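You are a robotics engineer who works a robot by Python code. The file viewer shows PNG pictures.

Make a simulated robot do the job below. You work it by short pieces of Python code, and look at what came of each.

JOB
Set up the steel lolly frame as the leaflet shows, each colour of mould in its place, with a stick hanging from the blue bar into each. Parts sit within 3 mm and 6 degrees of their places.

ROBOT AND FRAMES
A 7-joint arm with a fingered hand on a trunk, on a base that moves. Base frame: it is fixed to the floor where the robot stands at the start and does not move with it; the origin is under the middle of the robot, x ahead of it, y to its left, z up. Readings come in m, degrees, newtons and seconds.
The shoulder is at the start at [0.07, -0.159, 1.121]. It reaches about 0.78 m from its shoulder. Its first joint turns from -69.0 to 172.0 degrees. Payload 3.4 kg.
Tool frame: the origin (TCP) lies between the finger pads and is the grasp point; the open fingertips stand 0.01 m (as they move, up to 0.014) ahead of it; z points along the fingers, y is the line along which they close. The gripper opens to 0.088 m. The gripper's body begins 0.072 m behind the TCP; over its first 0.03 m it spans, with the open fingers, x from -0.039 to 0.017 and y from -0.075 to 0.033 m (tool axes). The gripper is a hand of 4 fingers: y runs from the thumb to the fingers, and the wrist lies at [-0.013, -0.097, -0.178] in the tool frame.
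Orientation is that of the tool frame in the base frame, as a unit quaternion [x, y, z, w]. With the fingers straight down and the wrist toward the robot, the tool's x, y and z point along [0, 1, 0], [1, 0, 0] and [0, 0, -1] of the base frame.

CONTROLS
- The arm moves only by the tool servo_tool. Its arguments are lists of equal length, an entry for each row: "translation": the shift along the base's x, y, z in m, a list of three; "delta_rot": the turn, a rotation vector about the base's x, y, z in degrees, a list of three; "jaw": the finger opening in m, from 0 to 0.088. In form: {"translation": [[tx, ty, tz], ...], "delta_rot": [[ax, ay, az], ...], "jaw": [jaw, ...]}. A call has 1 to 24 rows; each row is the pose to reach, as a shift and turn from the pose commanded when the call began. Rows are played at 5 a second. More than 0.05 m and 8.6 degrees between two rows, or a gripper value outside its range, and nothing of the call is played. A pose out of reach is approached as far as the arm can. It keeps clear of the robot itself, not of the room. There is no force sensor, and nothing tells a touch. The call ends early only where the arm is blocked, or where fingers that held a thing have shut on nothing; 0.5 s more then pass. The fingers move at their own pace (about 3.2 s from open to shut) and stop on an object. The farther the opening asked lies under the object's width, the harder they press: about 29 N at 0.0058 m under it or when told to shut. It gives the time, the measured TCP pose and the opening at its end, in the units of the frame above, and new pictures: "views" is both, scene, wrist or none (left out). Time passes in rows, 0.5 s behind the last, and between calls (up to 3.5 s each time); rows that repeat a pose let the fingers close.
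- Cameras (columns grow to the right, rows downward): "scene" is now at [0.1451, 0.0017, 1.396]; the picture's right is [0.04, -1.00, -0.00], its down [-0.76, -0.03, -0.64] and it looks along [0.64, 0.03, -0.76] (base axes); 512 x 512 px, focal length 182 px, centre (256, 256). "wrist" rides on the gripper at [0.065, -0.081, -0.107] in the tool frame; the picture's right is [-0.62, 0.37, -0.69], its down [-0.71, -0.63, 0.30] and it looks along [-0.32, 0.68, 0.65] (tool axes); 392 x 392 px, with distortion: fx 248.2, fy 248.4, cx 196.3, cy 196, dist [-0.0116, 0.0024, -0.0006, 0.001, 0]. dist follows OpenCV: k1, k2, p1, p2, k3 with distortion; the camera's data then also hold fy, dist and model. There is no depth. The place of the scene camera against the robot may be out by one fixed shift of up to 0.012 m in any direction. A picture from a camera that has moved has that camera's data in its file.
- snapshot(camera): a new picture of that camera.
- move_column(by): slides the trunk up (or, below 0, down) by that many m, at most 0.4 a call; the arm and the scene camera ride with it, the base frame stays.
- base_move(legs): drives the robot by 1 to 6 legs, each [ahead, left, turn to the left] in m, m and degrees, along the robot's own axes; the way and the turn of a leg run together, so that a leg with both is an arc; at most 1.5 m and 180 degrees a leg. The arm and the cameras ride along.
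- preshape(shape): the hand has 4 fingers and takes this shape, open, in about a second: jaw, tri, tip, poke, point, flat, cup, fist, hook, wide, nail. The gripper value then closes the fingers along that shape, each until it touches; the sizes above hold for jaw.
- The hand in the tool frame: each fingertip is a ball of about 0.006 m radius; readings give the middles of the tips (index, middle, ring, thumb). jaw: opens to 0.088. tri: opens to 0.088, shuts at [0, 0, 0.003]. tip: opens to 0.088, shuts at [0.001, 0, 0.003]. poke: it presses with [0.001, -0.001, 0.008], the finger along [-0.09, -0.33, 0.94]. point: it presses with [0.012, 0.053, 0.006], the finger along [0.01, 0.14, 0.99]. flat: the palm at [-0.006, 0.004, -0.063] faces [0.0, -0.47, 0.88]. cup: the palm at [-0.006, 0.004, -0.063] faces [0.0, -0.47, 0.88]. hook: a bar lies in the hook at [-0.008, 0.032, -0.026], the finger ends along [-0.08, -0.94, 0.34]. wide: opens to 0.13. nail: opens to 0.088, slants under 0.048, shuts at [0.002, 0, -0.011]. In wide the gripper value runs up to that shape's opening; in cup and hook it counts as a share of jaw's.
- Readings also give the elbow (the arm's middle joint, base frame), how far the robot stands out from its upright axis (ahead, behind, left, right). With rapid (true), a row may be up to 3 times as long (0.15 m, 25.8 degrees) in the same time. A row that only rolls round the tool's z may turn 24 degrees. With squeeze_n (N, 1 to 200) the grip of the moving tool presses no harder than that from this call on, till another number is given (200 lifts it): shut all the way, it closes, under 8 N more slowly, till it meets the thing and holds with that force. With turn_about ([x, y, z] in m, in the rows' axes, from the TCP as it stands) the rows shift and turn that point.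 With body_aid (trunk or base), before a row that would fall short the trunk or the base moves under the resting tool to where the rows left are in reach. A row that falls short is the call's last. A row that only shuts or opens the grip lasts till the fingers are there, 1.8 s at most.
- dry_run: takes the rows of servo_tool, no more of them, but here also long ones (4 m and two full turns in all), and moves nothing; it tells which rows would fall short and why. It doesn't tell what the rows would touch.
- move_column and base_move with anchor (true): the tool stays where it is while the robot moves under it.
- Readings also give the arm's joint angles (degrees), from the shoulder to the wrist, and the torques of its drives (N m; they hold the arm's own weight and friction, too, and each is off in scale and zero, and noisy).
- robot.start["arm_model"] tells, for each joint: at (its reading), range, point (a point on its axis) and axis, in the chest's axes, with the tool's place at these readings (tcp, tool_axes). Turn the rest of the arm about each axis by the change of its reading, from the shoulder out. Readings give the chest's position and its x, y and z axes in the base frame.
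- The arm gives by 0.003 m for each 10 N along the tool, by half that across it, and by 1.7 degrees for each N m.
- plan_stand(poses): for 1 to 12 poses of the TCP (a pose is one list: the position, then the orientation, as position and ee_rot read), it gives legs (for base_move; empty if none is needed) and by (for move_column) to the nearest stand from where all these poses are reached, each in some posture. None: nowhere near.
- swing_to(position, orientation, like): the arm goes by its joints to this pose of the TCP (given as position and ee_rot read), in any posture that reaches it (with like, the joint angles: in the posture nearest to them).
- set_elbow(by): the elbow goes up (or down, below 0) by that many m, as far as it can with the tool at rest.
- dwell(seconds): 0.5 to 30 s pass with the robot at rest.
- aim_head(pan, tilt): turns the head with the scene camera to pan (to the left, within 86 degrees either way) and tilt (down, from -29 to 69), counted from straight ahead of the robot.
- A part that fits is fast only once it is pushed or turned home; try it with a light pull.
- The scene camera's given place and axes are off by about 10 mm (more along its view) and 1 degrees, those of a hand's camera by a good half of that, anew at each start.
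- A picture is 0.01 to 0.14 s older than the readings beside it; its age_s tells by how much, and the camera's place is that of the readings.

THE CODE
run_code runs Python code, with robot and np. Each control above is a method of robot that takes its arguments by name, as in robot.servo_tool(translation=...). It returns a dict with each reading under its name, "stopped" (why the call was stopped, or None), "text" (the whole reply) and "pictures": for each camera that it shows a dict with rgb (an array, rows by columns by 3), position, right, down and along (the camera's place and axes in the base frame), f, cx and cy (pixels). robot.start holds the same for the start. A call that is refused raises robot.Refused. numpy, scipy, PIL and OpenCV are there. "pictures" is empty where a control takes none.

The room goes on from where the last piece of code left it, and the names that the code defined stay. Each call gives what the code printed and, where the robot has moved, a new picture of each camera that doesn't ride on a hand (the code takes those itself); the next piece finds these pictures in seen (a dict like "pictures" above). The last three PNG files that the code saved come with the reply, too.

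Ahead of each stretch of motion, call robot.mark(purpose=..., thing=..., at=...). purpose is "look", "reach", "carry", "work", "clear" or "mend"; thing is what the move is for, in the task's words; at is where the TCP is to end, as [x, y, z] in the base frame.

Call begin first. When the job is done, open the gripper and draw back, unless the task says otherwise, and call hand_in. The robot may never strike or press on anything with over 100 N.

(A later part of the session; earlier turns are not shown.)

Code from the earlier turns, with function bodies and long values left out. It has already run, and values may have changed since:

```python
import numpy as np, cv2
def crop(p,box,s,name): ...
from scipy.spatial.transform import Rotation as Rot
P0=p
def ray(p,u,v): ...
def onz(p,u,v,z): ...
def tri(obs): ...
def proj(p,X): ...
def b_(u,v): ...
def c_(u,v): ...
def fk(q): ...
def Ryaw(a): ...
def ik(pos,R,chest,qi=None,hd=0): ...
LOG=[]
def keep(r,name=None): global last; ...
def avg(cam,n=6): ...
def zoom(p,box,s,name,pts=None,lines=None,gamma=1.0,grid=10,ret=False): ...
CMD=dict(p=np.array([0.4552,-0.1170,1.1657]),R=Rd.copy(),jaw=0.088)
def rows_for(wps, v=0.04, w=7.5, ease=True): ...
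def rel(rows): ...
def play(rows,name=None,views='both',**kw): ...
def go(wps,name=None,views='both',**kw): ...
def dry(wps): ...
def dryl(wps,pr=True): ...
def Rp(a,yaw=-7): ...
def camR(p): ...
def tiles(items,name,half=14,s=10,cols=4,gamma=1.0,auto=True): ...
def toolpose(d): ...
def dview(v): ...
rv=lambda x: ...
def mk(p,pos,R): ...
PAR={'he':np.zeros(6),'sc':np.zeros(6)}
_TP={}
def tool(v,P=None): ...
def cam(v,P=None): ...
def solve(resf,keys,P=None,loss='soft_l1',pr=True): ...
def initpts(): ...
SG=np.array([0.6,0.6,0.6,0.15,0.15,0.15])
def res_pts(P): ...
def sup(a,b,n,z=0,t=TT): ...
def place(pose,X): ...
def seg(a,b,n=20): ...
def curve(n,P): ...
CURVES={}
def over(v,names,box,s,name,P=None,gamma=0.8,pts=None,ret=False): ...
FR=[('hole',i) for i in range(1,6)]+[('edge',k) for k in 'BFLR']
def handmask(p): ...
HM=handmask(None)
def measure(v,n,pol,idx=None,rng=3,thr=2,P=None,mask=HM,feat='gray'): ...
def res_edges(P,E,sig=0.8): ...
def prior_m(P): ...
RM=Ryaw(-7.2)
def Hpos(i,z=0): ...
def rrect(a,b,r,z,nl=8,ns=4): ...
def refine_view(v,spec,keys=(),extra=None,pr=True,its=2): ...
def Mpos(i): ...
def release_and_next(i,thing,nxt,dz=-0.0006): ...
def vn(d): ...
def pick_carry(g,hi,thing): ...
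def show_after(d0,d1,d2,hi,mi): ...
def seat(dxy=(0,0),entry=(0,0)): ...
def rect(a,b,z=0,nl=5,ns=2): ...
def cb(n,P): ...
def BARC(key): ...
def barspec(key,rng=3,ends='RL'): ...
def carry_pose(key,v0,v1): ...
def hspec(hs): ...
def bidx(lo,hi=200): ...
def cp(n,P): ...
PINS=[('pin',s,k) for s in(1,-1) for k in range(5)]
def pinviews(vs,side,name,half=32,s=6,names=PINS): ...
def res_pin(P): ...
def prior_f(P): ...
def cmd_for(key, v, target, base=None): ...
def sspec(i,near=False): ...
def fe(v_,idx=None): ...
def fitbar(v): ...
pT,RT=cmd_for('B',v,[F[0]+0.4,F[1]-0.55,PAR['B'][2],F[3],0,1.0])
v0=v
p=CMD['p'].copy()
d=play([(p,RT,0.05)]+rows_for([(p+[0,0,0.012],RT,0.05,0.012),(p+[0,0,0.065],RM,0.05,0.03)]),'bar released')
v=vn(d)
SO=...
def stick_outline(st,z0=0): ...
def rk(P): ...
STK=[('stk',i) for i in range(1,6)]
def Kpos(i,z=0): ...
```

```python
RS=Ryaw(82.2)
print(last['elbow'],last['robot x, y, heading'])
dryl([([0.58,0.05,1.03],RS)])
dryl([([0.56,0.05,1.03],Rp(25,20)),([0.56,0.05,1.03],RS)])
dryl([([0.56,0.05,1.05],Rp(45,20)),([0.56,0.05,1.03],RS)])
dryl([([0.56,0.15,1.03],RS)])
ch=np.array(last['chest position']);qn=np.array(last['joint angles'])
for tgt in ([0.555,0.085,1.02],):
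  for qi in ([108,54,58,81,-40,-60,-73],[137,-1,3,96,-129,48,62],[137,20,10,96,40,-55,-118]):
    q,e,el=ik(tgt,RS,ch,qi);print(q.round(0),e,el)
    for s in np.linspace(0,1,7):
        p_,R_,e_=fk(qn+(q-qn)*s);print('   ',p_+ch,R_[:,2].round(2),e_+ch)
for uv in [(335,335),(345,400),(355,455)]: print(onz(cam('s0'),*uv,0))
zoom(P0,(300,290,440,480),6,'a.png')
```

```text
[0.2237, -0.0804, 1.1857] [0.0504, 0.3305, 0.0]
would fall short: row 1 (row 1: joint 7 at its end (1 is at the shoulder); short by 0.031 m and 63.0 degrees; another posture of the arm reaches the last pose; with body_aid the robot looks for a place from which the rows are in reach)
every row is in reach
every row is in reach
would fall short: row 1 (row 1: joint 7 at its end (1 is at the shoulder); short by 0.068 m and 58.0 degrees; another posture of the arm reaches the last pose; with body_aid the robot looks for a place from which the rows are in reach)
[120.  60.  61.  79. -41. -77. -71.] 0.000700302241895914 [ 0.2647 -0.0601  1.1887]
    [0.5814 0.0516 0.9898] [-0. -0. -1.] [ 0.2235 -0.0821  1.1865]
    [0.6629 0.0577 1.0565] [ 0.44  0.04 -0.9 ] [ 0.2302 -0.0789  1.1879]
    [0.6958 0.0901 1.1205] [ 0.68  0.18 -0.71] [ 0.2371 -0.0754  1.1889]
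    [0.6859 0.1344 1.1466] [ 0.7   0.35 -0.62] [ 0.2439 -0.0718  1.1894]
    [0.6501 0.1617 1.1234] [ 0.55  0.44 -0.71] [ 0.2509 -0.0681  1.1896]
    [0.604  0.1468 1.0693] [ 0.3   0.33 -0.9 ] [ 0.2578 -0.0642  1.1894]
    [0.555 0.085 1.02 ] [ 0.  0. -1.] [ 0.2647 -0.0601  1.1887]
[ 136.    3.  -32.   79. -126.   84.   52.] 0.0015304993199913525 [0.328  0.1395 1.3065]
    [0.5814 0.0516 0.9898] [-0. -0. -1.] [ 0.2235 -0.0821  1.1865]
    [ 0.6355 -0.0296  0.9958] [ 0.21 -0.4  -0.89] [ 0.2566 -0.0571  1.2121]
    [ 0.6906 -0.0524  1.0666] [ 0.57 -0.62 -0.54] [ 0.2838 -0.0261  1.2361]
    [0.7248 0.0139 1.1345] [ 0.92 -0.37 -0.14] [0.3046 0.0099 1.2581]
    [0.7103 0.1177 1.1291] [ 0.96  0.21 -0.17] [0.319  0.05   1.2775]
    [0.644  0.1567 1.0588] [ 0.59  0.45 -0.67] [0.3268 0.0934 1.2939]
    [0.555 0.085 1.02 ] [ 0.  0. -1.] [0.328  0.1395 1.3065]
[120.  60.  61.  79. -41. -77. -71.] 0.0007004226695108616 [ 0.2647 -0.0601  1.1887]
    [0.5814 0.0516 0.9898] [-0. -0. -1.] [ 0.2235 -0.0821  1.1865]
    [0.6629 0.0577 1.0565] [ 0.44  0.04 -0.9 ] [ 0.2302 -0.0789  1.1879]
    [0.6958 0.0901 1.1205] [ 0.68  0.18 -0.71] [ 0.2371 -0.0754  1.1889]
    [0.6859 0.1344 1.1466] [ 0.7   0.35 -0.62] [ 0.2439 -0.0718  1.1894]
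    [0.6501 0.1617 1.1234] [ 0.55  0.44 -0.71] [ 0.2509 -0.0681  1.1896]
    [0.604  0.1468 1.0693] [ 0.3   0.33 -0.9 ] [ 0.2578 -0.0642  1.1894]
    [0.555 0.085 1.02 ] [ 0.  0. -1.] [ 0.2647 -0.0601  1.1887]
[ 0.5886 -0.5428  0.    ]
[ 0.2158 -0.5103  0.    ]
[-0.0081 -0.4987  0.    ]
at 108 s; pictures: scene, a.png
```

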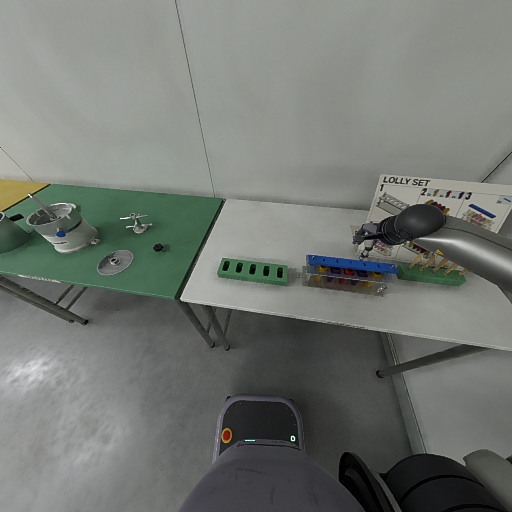

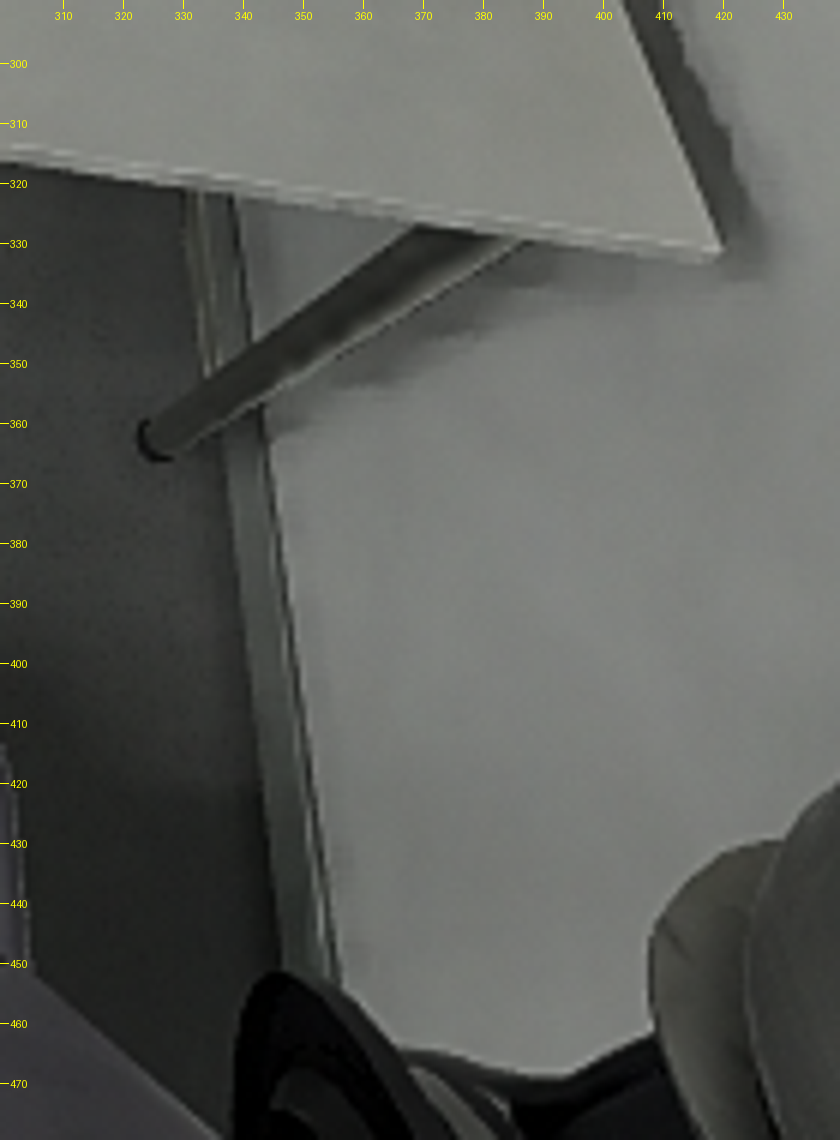

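```python
wp=[([0.57,0.06,1.03],Rp(28,20),0.04),([0.558,0.085,1.02],RS,0.025)]
rows=rows_for(wp,w=8.0)
r=robot.dry_run(**rel(rows));print(len(rows),r['text']);assert r['text'].startswith('every')
robot.mark(purpose='reach',thing='stick',at=[0.614,-0.185,1.02])
d=play(rows,'turned');v=vn(d);print(last['elbow'],last['stands out'])
over(v,BARC('B')+FR[5:]+PINS,(0,0,392,392),3,'a.png')
zoom(d['scene'],(320,180,440,290),9,'b.png',gamma=0.7)
```

```text
16 would fall short: row 7, 8, 9, 10, 11, 12, 13, 14, 15, 16 (row 7: joint 7 at its end (1 is at the shoulder); short by 0.002 m and 6.0 degrees; another posture of the arm reaches the last pose; with body_aid the robot looks for a place from which the rows are in reach)
fingertips at the last pose, as now bent (base frame): [[0.555, 0.118, 1.016], [0.569, 0.116, 1.017], [0.578, 0.078, 1.067], [0.554, 0.056, 1.017]]
Traceback (most recent call last):
  File "code47", line 4, in <module>
    r=robot.dry_run(**rel(rows));print(len(rows),r['text']);assert r['text'].startswith('every')
                                                                   ~~~~~~~~~~~~~~~~~~~~^^^^^^^^^
AssertionError
at 108 s; pictures: scene
```

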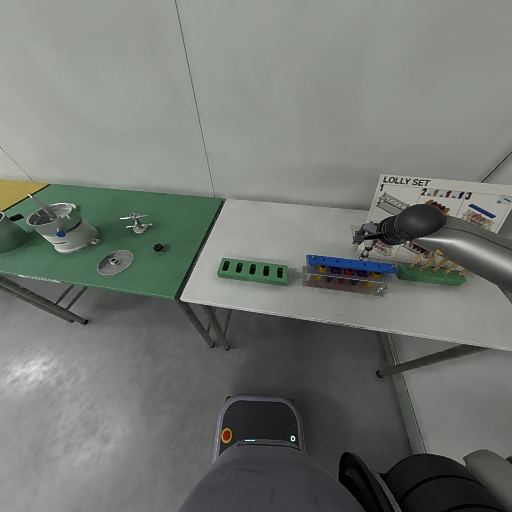

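```python
for x,y,z,a,yaw in [(0.56,0.05,1.03,25,20),(0.57,0.06,1.03,35,20),(0.58,0.07,1.05,42,25),(0.60,0.08,1.07,45,30),(0.57,0.06,1.03,32,10),(0.58,0.07,1.04,40,15)]:
    wp=[([x,y,z],Rp(a,yaw),0.04),([0.558,0.085,1.02],RS,0.025)]
    rows=rows_for(wp,w=8.0)
    r=robot.dry_run(**rel(rows));print(x,y,z,a,yaw,len(rows),r['text'][:110])
```

```text
0.56 0.05 1.03 25 20 16 would fall short: row 7, 8, 9, 10, 11, 12, 13, 14, 15, 16 (row 7: joint 7 at its end (1 is at the shoulder); s
0.57 0.06 1.03 35 20 17 would fall short: row 8, 9, 10, 11, 12, 13, 14, 15, 16, 17 (row 8: joint 7 at its end (1 is at the shoulder); 
0.58 0.07 1.05 42 25 18 would fall short: row 8, 9, 10, 11, 12, 13, 14, 15, 16, 17, 18 (row 8: joint 7 at its end (1 is at the shoulde
0.6 0.08 1.07 45 30 19 every row is in reach
fingertips at the last pose, as now bent (base frame): [[0.555, 0.118, 1.016], [0.569, 0
0.57 0.06 1.03 32 10 17 would fall short: row 9, 10, 11, 12, 13, 14, 15, 16, 17 (row 9: joint 3, 7 at its end (1 is at the shoulder); 
0.58 0.07 1.04 40 15 18 would fall short: row 9, 10, 11, 12, 13, 14, 15, 16, 17, 18 (row 9: joint 7 at its end (1 is at the shoulder);
at 108 s; pictures: scene
```

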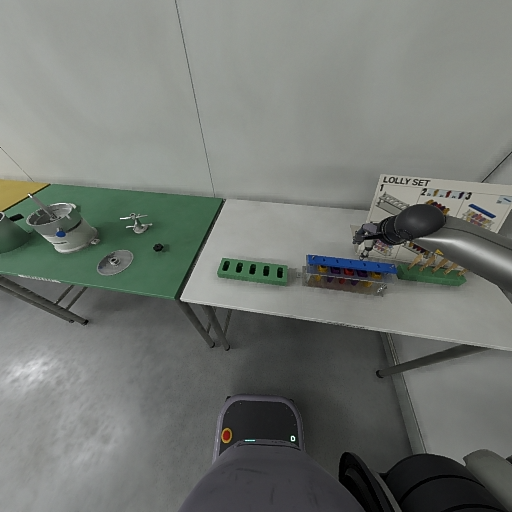

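```python
robot.mark(purpose='reach',thing='stick',at=[0.614,-0.185,1.03])
tgt=np.array([0.56,0.087,1.03])
r=robot.swing_to(position=list(map(float,tgt)),orientation=list(map(float,Rot.from_matrix(RS).as_quat())),like=[122,58,58,80,-41,-77,-71])
CMD.update(p=tgt,R=RS)
d=keep(r,'turned');d['cmd']=dict(CMD);d['wrist']=avg('wrist',3);d['scene']=avg('scene',2)
v=vn(d);print(last['elbow'],last['stands out'],(d['pos']-tgt)*1000,np.degrees(Rot.from_matrix(d['R']@RS.T).as_rotvec()))
over(v,BARC('B')+FR[5:]+PINS,(0,0,392,392),3,'a.png')
zoom(d['scene'],(320,180,440,290),9,'b.png',gamma=0.7)
```

```text
39 turned t 111.0 pos [0.5609, 0.0869, 1.03] rot [0.068, 0.998, 0.002, 0.0] open 0.0508 stopped None 
  q [124.2, 57.9, 55.6, 77.0, -37.0, -76.9, -72.8] tq [9.78, -4.77, 3.95, -2.27, 0.34, 0.19, 0.18] chest [0.0494, 0.3278, 1.1207]
[0.2681, -0.0512, 1.2018] [0.556, 0.227, 0.252, 0.455] [ 0.9 -0.1  0. ] [ 0.2286 -0.0156  0.0042]
at 111 s; pictures: scene, a.png, b.png
```

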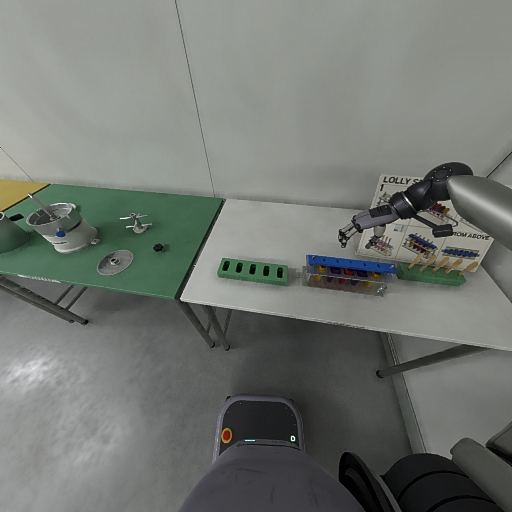

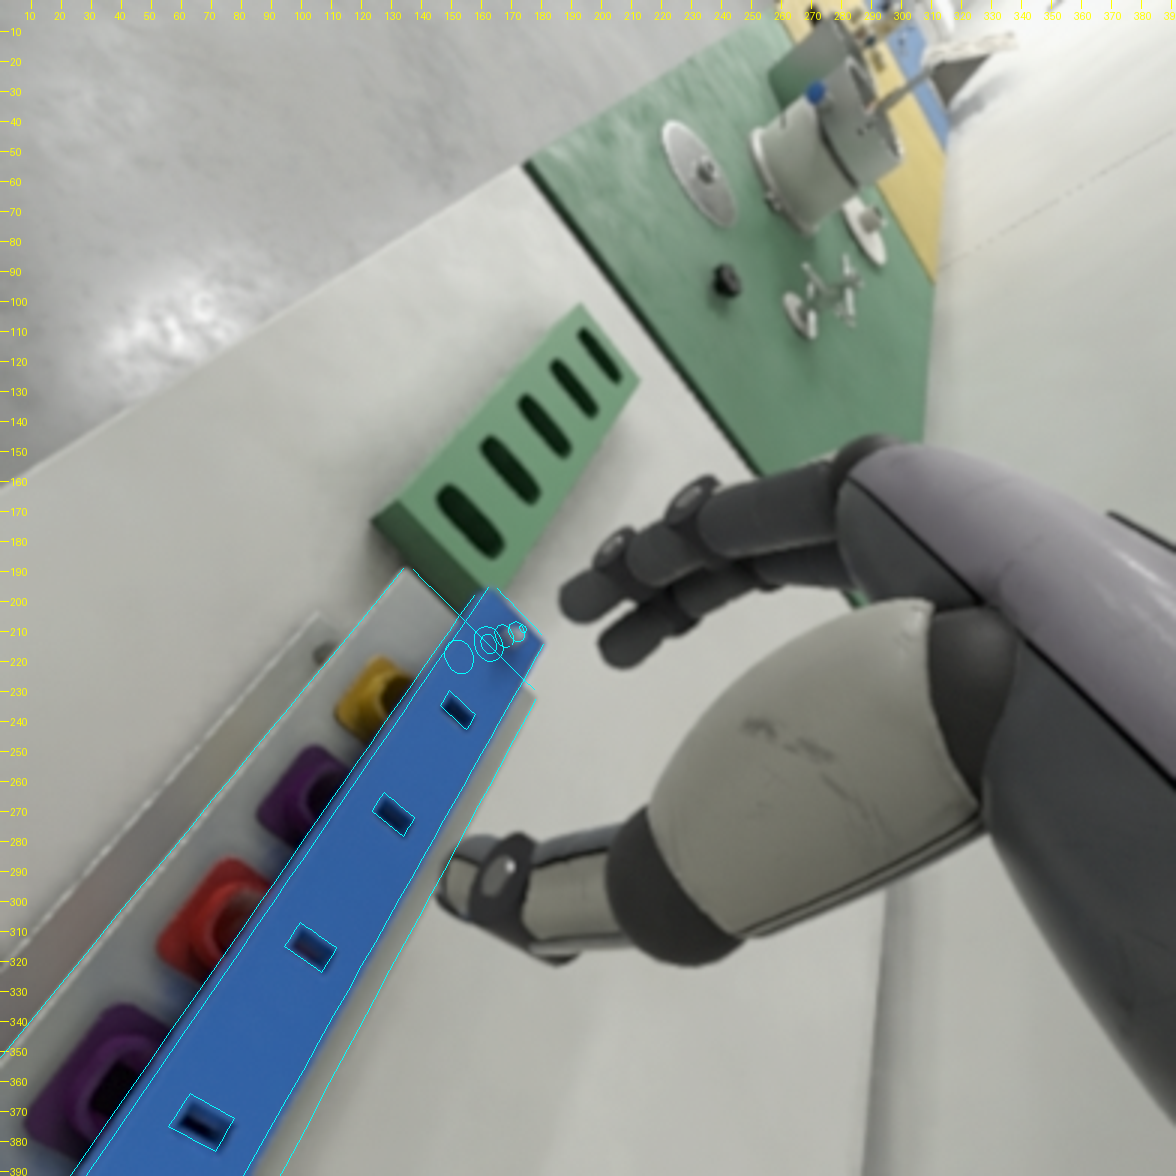

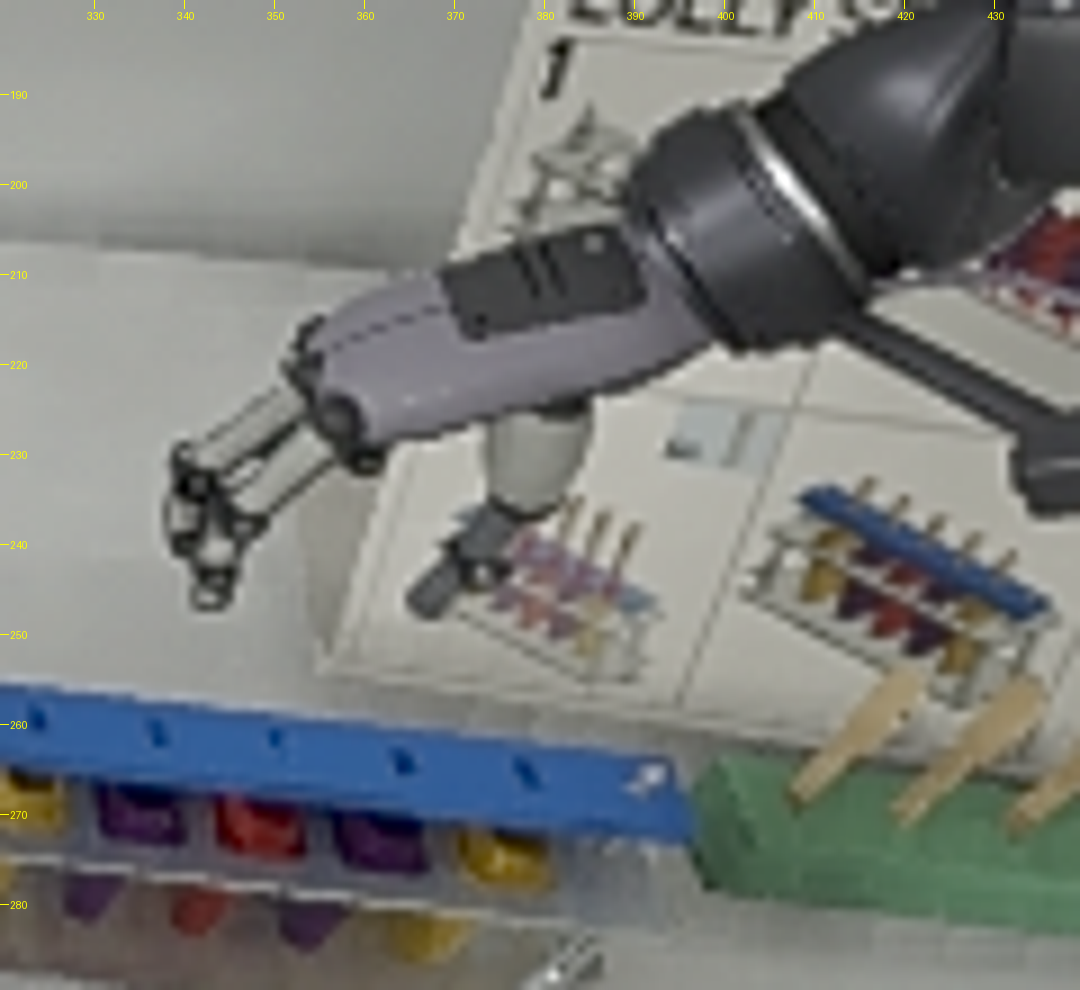

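```python
b0=np.array(last['robot x, y, heading'])
r=robot.base_move(legs=[[0.054,-0.272,0]])
b1=np.array(r['robot x, y, heading']);print(b0,b1)
H=rv([0,0,b1[2]-b0[2]])
CMD['p']=H@(CMD['p']-[b0[0],b0[1],0])+[b1[0],b1[1],0];CMD['R']=H@CMD['R']
d=keep(r,'standB');d['cmd']=dict(CMD);d['wrist']=avg('wrist',3);d['scene']=avg('scene',3)
v=vn(d);print(last['elbow'],last['stands out'],(d['pos']-CMD['p'])*1000,np.degrees(Rot.from_matrix(d['R']@CMD['R'].T).as_rotvec()))
over(v,BARC('B')+FR[5:]+STK[:3],(0,0,392,392),3,'a.png')
zoom(d['scene'],(210,190,450,310),5,'b.png',gamma=0.7)
```

```text
[0.0504 0.3305 0.    ] [0.1022 0.0566 0.1   ]
40 standB t 113.0 pos [0.6136, -0.1888, 1.0306] rot [0.069, 0.998, -0.001, 0.001] open 0.0508 stopped None 
  q [124.3, 57.8, 55.6, 77.2, -37.1, -76.7, -72.5] tq [8.97, -4.45, 3.98, -2.59, 0.37, 0.03, 0.11] chest [0.1031, 0.0521, 1.1209]
[0.3201, -0.3293, 1.2033] [0.556, 0.241, 0.263, 0.453] [ 1.3758 -2.7898  0.6   ] [-0.122  -0.1066 -0.2101]
at 113 s; pictures: scene, a.png, b.png
```

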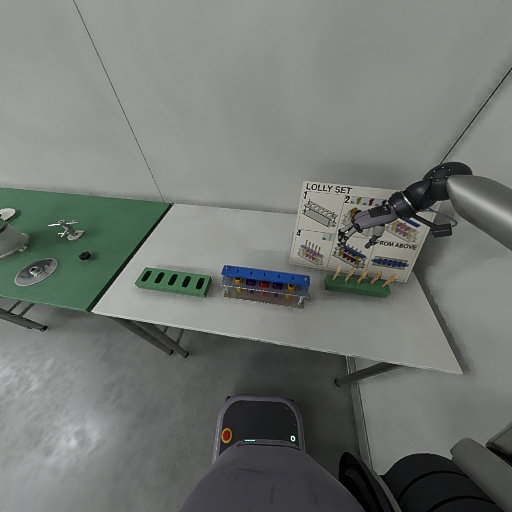

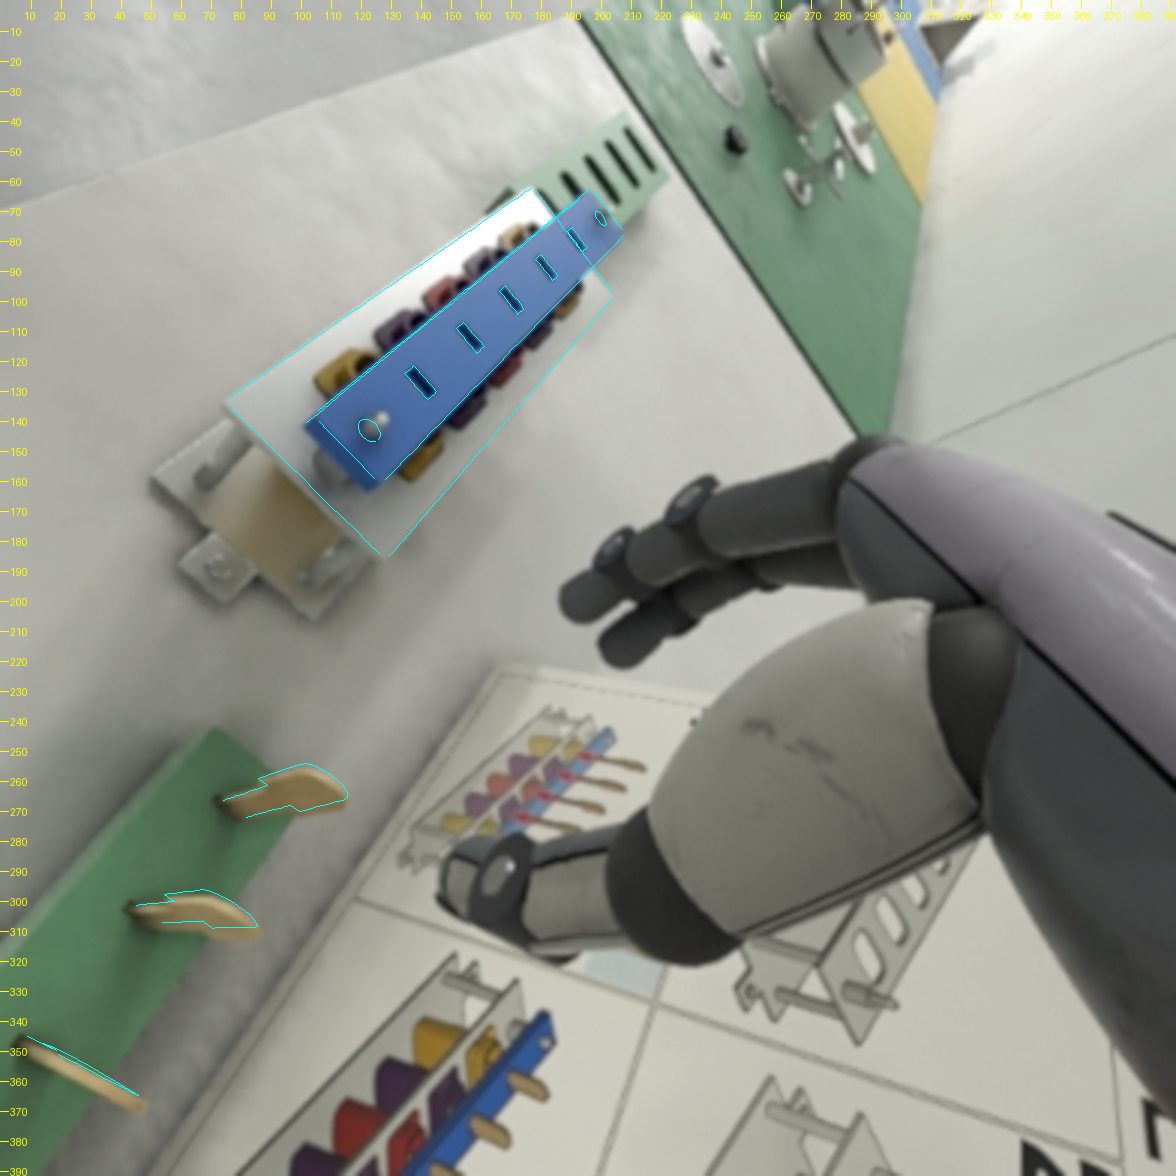

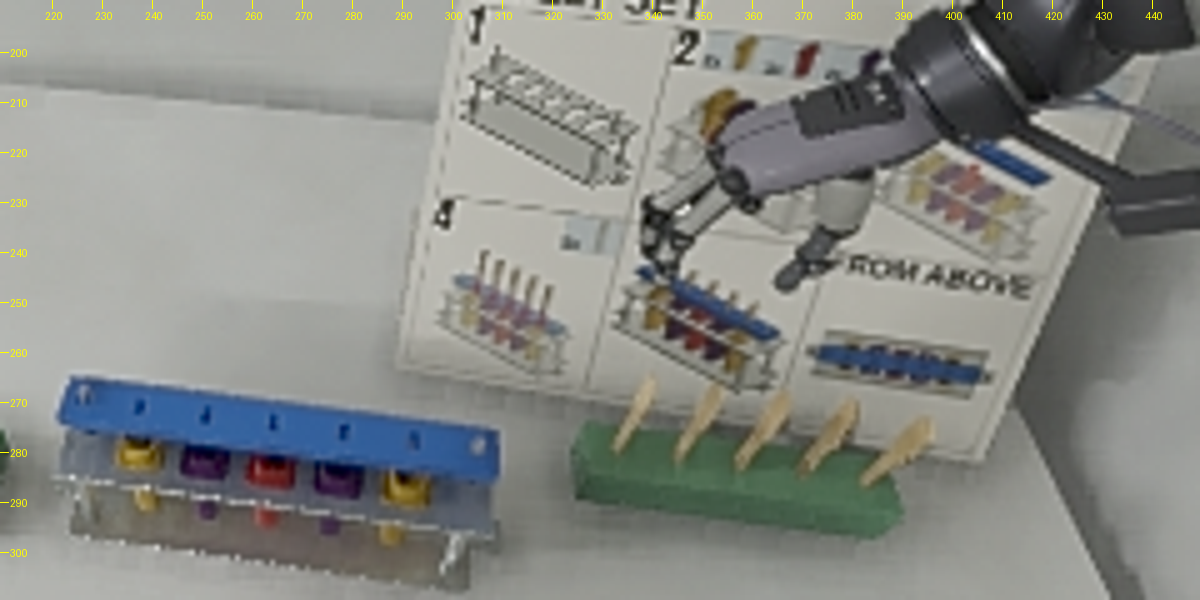

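```python
LOG[40]['nocmd']=True;_TP.pop('w40',None)
for v_ in('w38','w39','w40'): PAR['d'+v_]=np.zeros(6)
def slotspec(ii,rng=2): return [(('bar','B',i),1,dict(feat='b',thr=3,rng=rng,idx=[0,1,3,4,5,6,7,9,10,12,13,14,15,16])) for i in ii]
def bar2(ii=range(1,6),rng=2.5): return [(('bar','B','B'),-1,dict(feat='blue',thr=5,rng=rng)),(('bar','B','Fb'),-1,dict(feat='blue',thr=5,rng=rng)),(('bar','B','L'),-1,dict(feat='blue',thr=5,rng=rng))]+slotspec(ii)
PAR['B'][4:]=0;PAR['Bd'][2]=8.5
for it in range(2):
    EB=[measure('w38',n,pol,**kw) for n,pol,kw in barspec('B',2,'R')[:1]+bar2([])[1:2]+barspec('B',2,'R')[2:3]+barspec('B',2,'R')[4:]+[(('edge','B'),1,dict(rng=1.5))]]
    EB+=[measure('w39',n,pol,**kw) for n,pol,kw in bar2()+[(('edge','B'),1,dict(rng=2))]]
    EB+=[measure('w40',n,pol,**kw) for n,pol,kw in bar2([4,5])]
    sd=solve(lambda P:np.r_[res_edges(P,EB),P['B'][4:]/0.05,(P['B'][:2]-P['F'][:2])/0.4,(P['B'][3]-P['F'][3])/0.2,np.concatenate([P['d'+v_]/SG/(2 if v_=='w40' else 1) for v_ in('w38','w39','w40')]),(P['Bd']-[16,135,8.5,121.1,4.4])/0.5],['B','Bd','slot','dw38','dw39','dw40'])
for k in sd: print(k,PAR[k].round(2),sd[k].round(2))
print(tool('w40')[0]-CMD['p'],np.degrees(Rot.from_matrix(tool('w40')[1]@CMD['R'].T).as_rotvec()))
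# stick model: origin at top of stick, z up
PAR['sk']=np.array([5.,9.,37.,105.,2.6])  # blade hw, head hw, head length, total, thickness
def sk_outline(sk):
    wb,wh,hl,L,t=sk;a=np.radians([15,35,55,75,90,105,125,145,165]);b=np.radians([200,225,250,270,290,315,340])
    return np.r_[seg([wb,0,-L+wb],[wb,0,-hl-1],14),seg([wh,0,-hl+1],[wh,0,-wh],8),np.stack([wh*np.cos(a),0*a,-wh+wh*np.sin(a)],1),seg([-wh,0,-wh],[-wh,0,-hl+1],8),seg([-wb,0,-hl-1],[-wb,0,-L+wb],14),np.stack([wb*np.cos(b),0*b,-L+wb+wb*np.sin(b)],1)]
# idx: 0-13 far blade (up), 14-21 far head, 22-30 top, 31-38 near head, 39-52 near blade (down), 53-59 tip
_a=np.radians(np.r_[[0]*22,[15,35,55,75,90,105,125,145,165],[180]*22,[200,225,250,270,290,315,340]]);SKN=np.stack([np.cos(_a),0*_a,np.sin(_a)],1)
_CP={}
def csk(n,P):
    pose=P[n[1]];X=sk_outline(P['sk']);R=rv([pose[4],pose[5],0])@rv([0,0,pose[3]])
    if n[2] not in _CP: _CP[n[2]]=cam(n[2])['position']*1000
    c=R.T@(_CP[n[2]]-pose[:3]);vis=((c-X)*SKN).sum(1)>0
    X=X.copy();X[:,1]=np.where(vis,-1,1)*np.sign(c[1])*P['sk'][4]/2
    return place(pose,X)
CURVES['sk']=csk
def skmeas(v_,key,idx,rng=2.5,mask=HM,thr=2.5,feat='tan'):
    pose=PAR[key];c=rv([0,0,pose[3]]).T@(cam(v_)['position']*1000-pose[:3])
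    return measure(v_,('sk',key,v_),1 if c[1]>0 else -1,idx=[i for i in idx if i not in(13,14,38,39)],rng=rng,feat=feat,thr=thr,mask=mask)
for i in range(1,6): PAR['T%d'%i]=np.r_[Kpos(i,77)*1000+[0,-1,0],-7.9,0,1.5]
PAR['T5'][[0,5]]=[586,-2]
TOP=list(range(20,37));NB=list(range(40,46));FB=list(range(7,13))
SKV={1:{'w38':range(7,46),'w40':range(7,46),'ws':range(7,46),'w35':range(15,33)},2:{'w38':list(range(22,32))+NB,'w40':range(7,46),'w7':list(range(16,38)),'ws':range(7,46)},3:{'w38':list(range(22,31)),'w7':list(range(7,33))+NB,'ws':range(7,46),'w1':range(15,38)},4:{'w38':list(range(22,31)),'w7':list(range(21,33))+NB+FB,'w1':range(7,46)},5:{'w7':list(range(18,46))+FB,'w1':range(7,46)}}
for it in range(3):
    EK=[skmeas(v_,'T%d'%i,idx,rng=3.5 if it==0 else 2) for i in SKV for v_,idx in SKV[i].items()]
    def pk(P):
        r=[]
        for i in range(1,6):
            T=P['T%d'%i];r+=[(T[2]-P['T1'][2])/0.2,(T[3]-P['K'][3])/2,T[4]/2,T[5]/2]+list((place(T,np.array([0,0,-85]))-place(P['K'],np.array([0,(3-i)*40.05,0])))[:2]*1000/0.4)
        return np.r_[r,(P['sk'][2:4]-[37,105])/0.1,(P['K'][2]-854.3)]
    sd=solve(lambda P:np.r_[res_edges(P,EK),pk(P)],['sk','K']+['T%d'%i for i in range(1,6)])
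for k in sd: print(k,PAR[k].round(2),sd[k].round(2))
def SK(v_,ii=range(1,6)): return [('sk','T%d'%i,v_) for i in ii]
over('w40',SK('w40',[1,2,3]),(0,235,140,385),8,'a.png');over('w7',SK('w7'),(220,290,370,392),8,'b.png');over('w39',BARC('B'),(40,260,160,392),9,'c.png')
```

```text
rms 0.40916398024533573
rms 0.4386618369316423
B [579.75  51.44 923.59  -7.08  -0.03   0.01] [0.24 0.33 0.47 0.09 0.05 0.05]
Bd [ 16.49 135.19   8.05 121.1    4.4 ] [0.08 0.35 0.4  0.5  0.5 ]
slot [6.26 2.72] [0.12 0.09]
dw38 [ 0.04 -1.16 -0.78  0.07 -0.07 -0.02] [0.31 0.38 0.47 0.12 0.14 0.09]
dw39 [-0.75  0.35  0.44  0.17  0.09 -0.12] [0.37 0.39 0.47 0.15 0.14 0.11]
dw40 [-0.87  1.21 -0.85  0.2  -0.11 -0.09] [0.68 0.93 1.05 0.16 0.28 0.11]
[ 0.0006 -0.0024  0.0002] [ 0.0847 -0.2146 -0.317 ]
rms 0.8337219967697954
rms 0.835990699984554
rms 0.8362889138993513
sk [  5.07   8.42  37.   105.     2.37] [0.16 0.15 0.1  0.1  0.36]
K [ 600.56 -263.51  854.3    -7.9 ] [0.28 0.37 1.   0.28]
T1 [ 614.91 -185.2   930.91   -8.4     0.78    2.36] [0.21 0.22 0.24 1.29 0.34 0.35]
T2 [ 609.36 -225.58  930.89   -8.97    0.87    2.17] [0.26 0.18 0.26 1.22 0.3  0.38]
T3 [ 603.87 -263.29  931.03   -8.05    0.11    2.17] [0.25 0.27 0.25 1.39 0.39 0.34]
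T4 [ 599.3  -304.88  930.93   -8.41    1.13    2.78] [0.43 0.94 0.31 1.86 0.72 0.43]
T5 [ 586.39 -344.48  930.91   -7.71    1.05   -2.06] [0.41 1.22 0.31 1.92 0.89 0.45]
at 113 s; pictures: a.png, b.png, c.png
```

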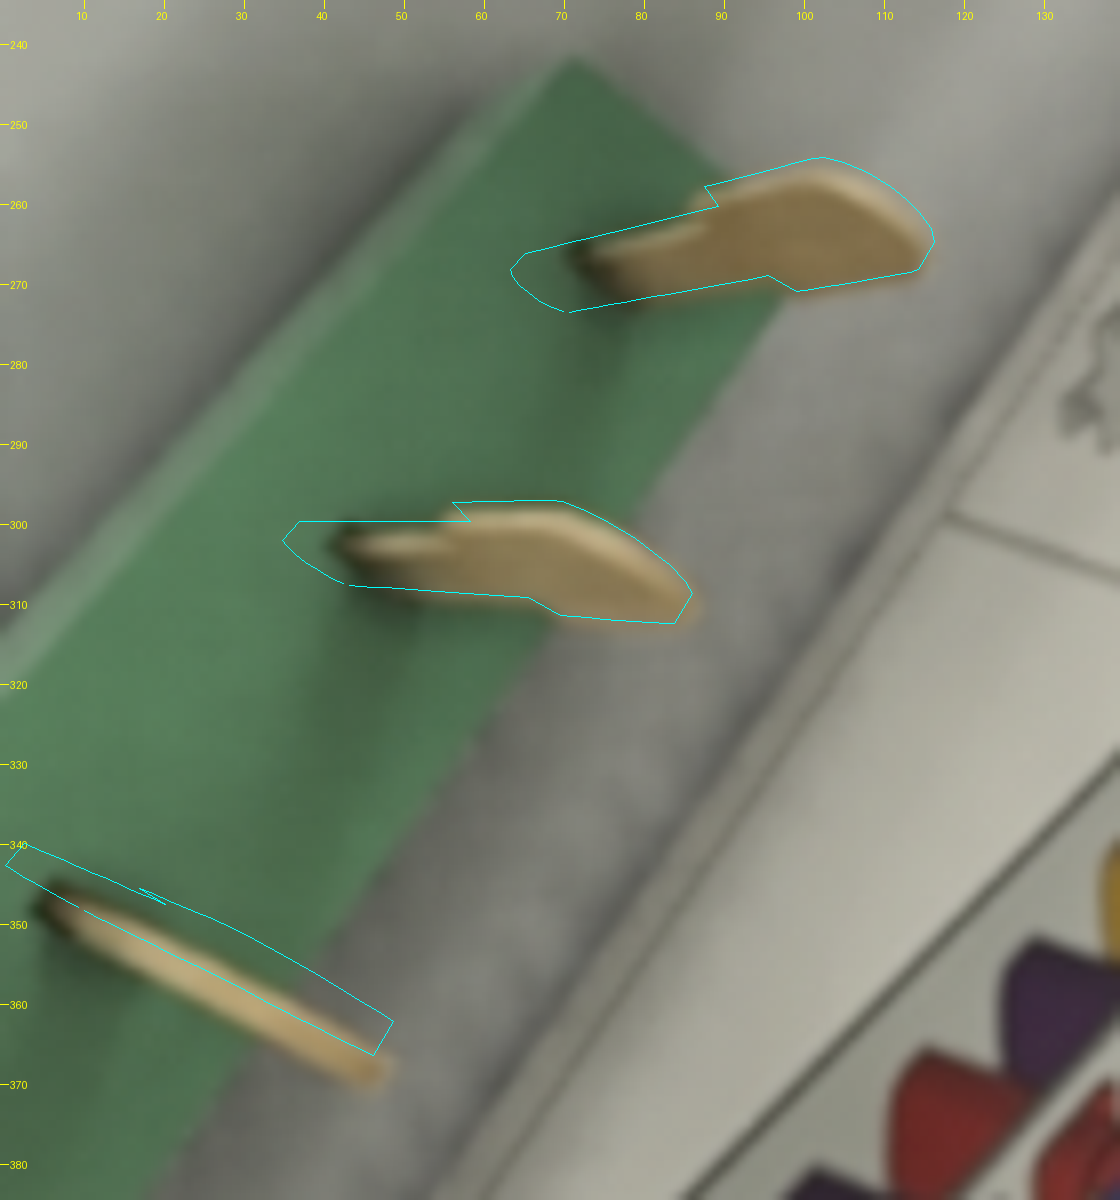

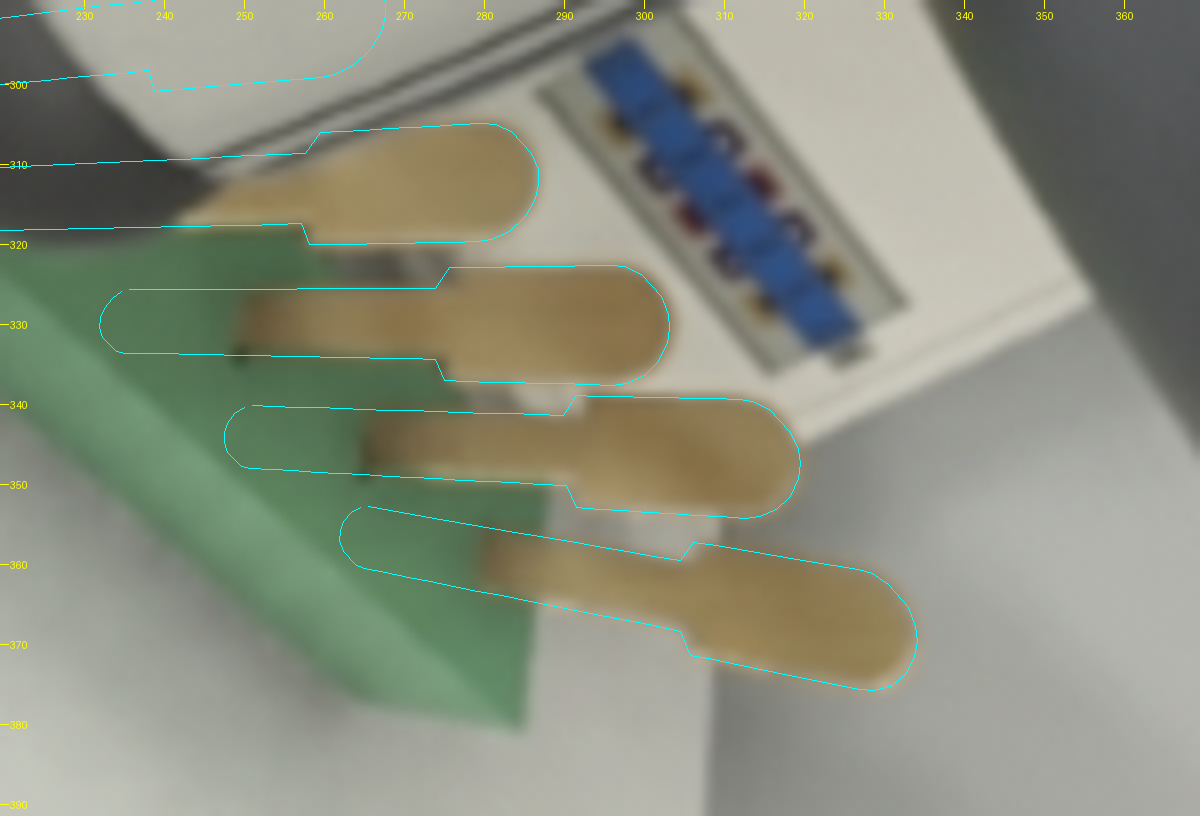

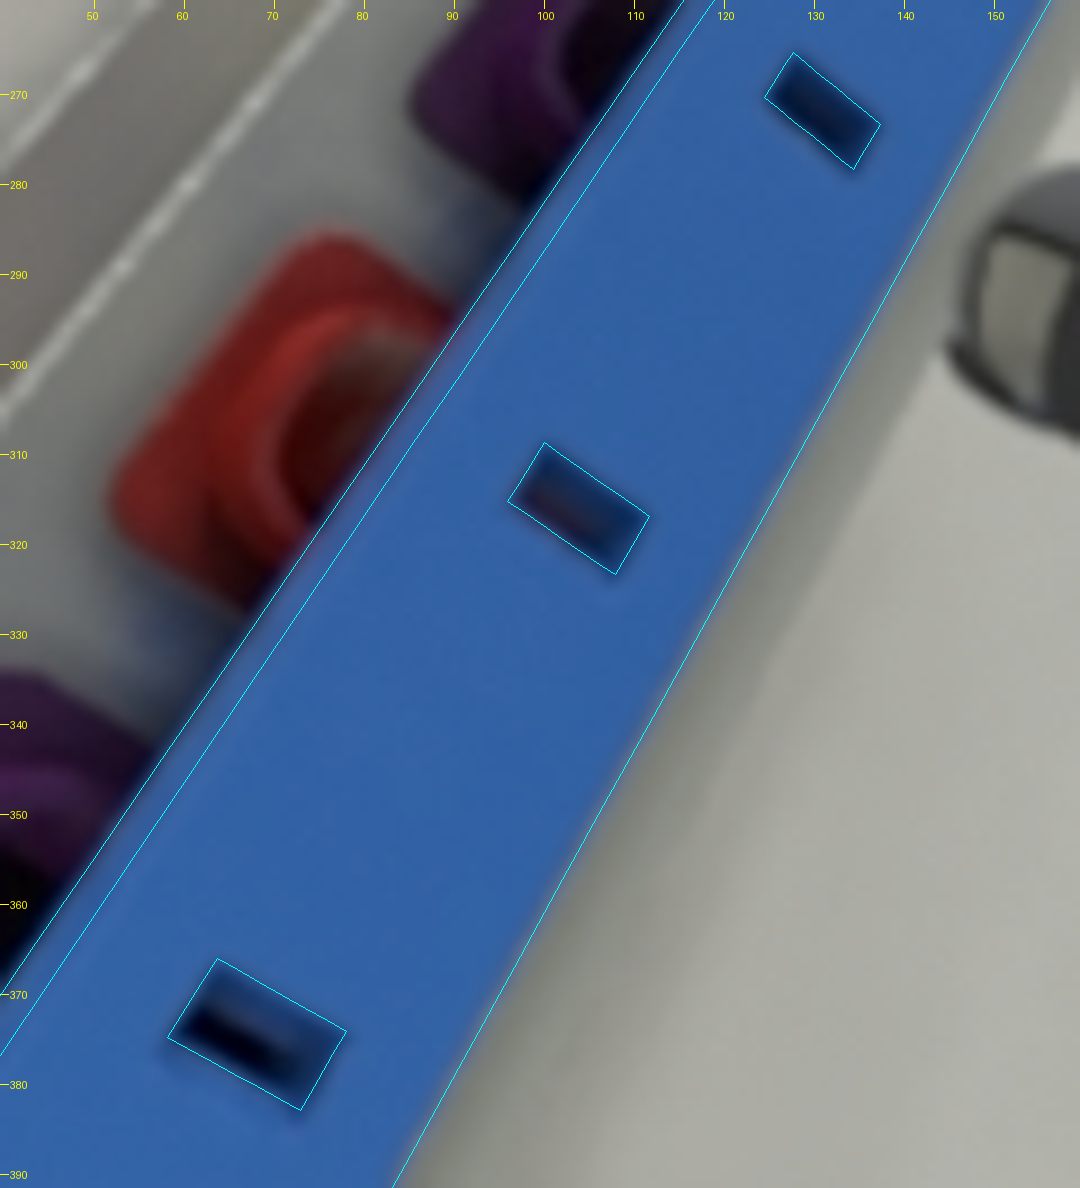

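```python
CMD['p']=CMD['p']+[0.0007,-0.0025,0];CMD['R']=RS.copy()
def stickR(T): return rv([T[4],T[5],0])@Ryaw(90+T[3])
Rg=rv([0.5,2.3,0])@Ryaw(82.1)
robot.mark(purpose='reach',thing='stick',at=[0.6145,-0.186,0.922])
d=go([([0.6145,-0.186,0.95],Rg,0.018,0.025)],'pre s1');v=vn(d);print(last['elbow'])
refine_view(v,bar2([4,5])[:2])
over(v,SK(v,[1,2])+BARC('B'),(0,30,300,392),3,'a.png')
over(v,SK(v,[1,2]),(60,190,230,360),7,'b.png')
zoom(d['scene'],(310,210,430,300),9,'c.png',gamma=0.7)
```

```text
41 pre s1 t 114.8 pos [0.6157, -0.1876, 0.9504] rot [0.069, 0.997, 0.005, -0.019] open 0.0171 stopped None 
  q [115.5, 57.2, 52.9, 77.3, -35.5, -69.4, -78.2] tq [9.82, -4.32, 4.01, -2.17, 0.35, 0.03, 0.18] chest [0.1033, 0.051, 1.1194]
  meas-cmd mm [ 1.2 -1.6  0.4] deg [ 0.22 -0.17 -0.02] tips [[0.0069, 0.0147, 0.0043], [-0.0072, 0.0144, 0.0035], [-0.0209, -0.0068, -0.0478], [0.0002, -0.0158, 0.0033]]
[0.3343, -0.3316, 1.1797]
rms 0.6649050398669453
[40, 40]
dw41 [-0.07  0.01 -1.74 -0.21 -0.09 -0.18] [0.27 0.6  0.9  0.18 0.16 0.07]
at 115 s; pictures: scene, a.png, b.png, c.png
```

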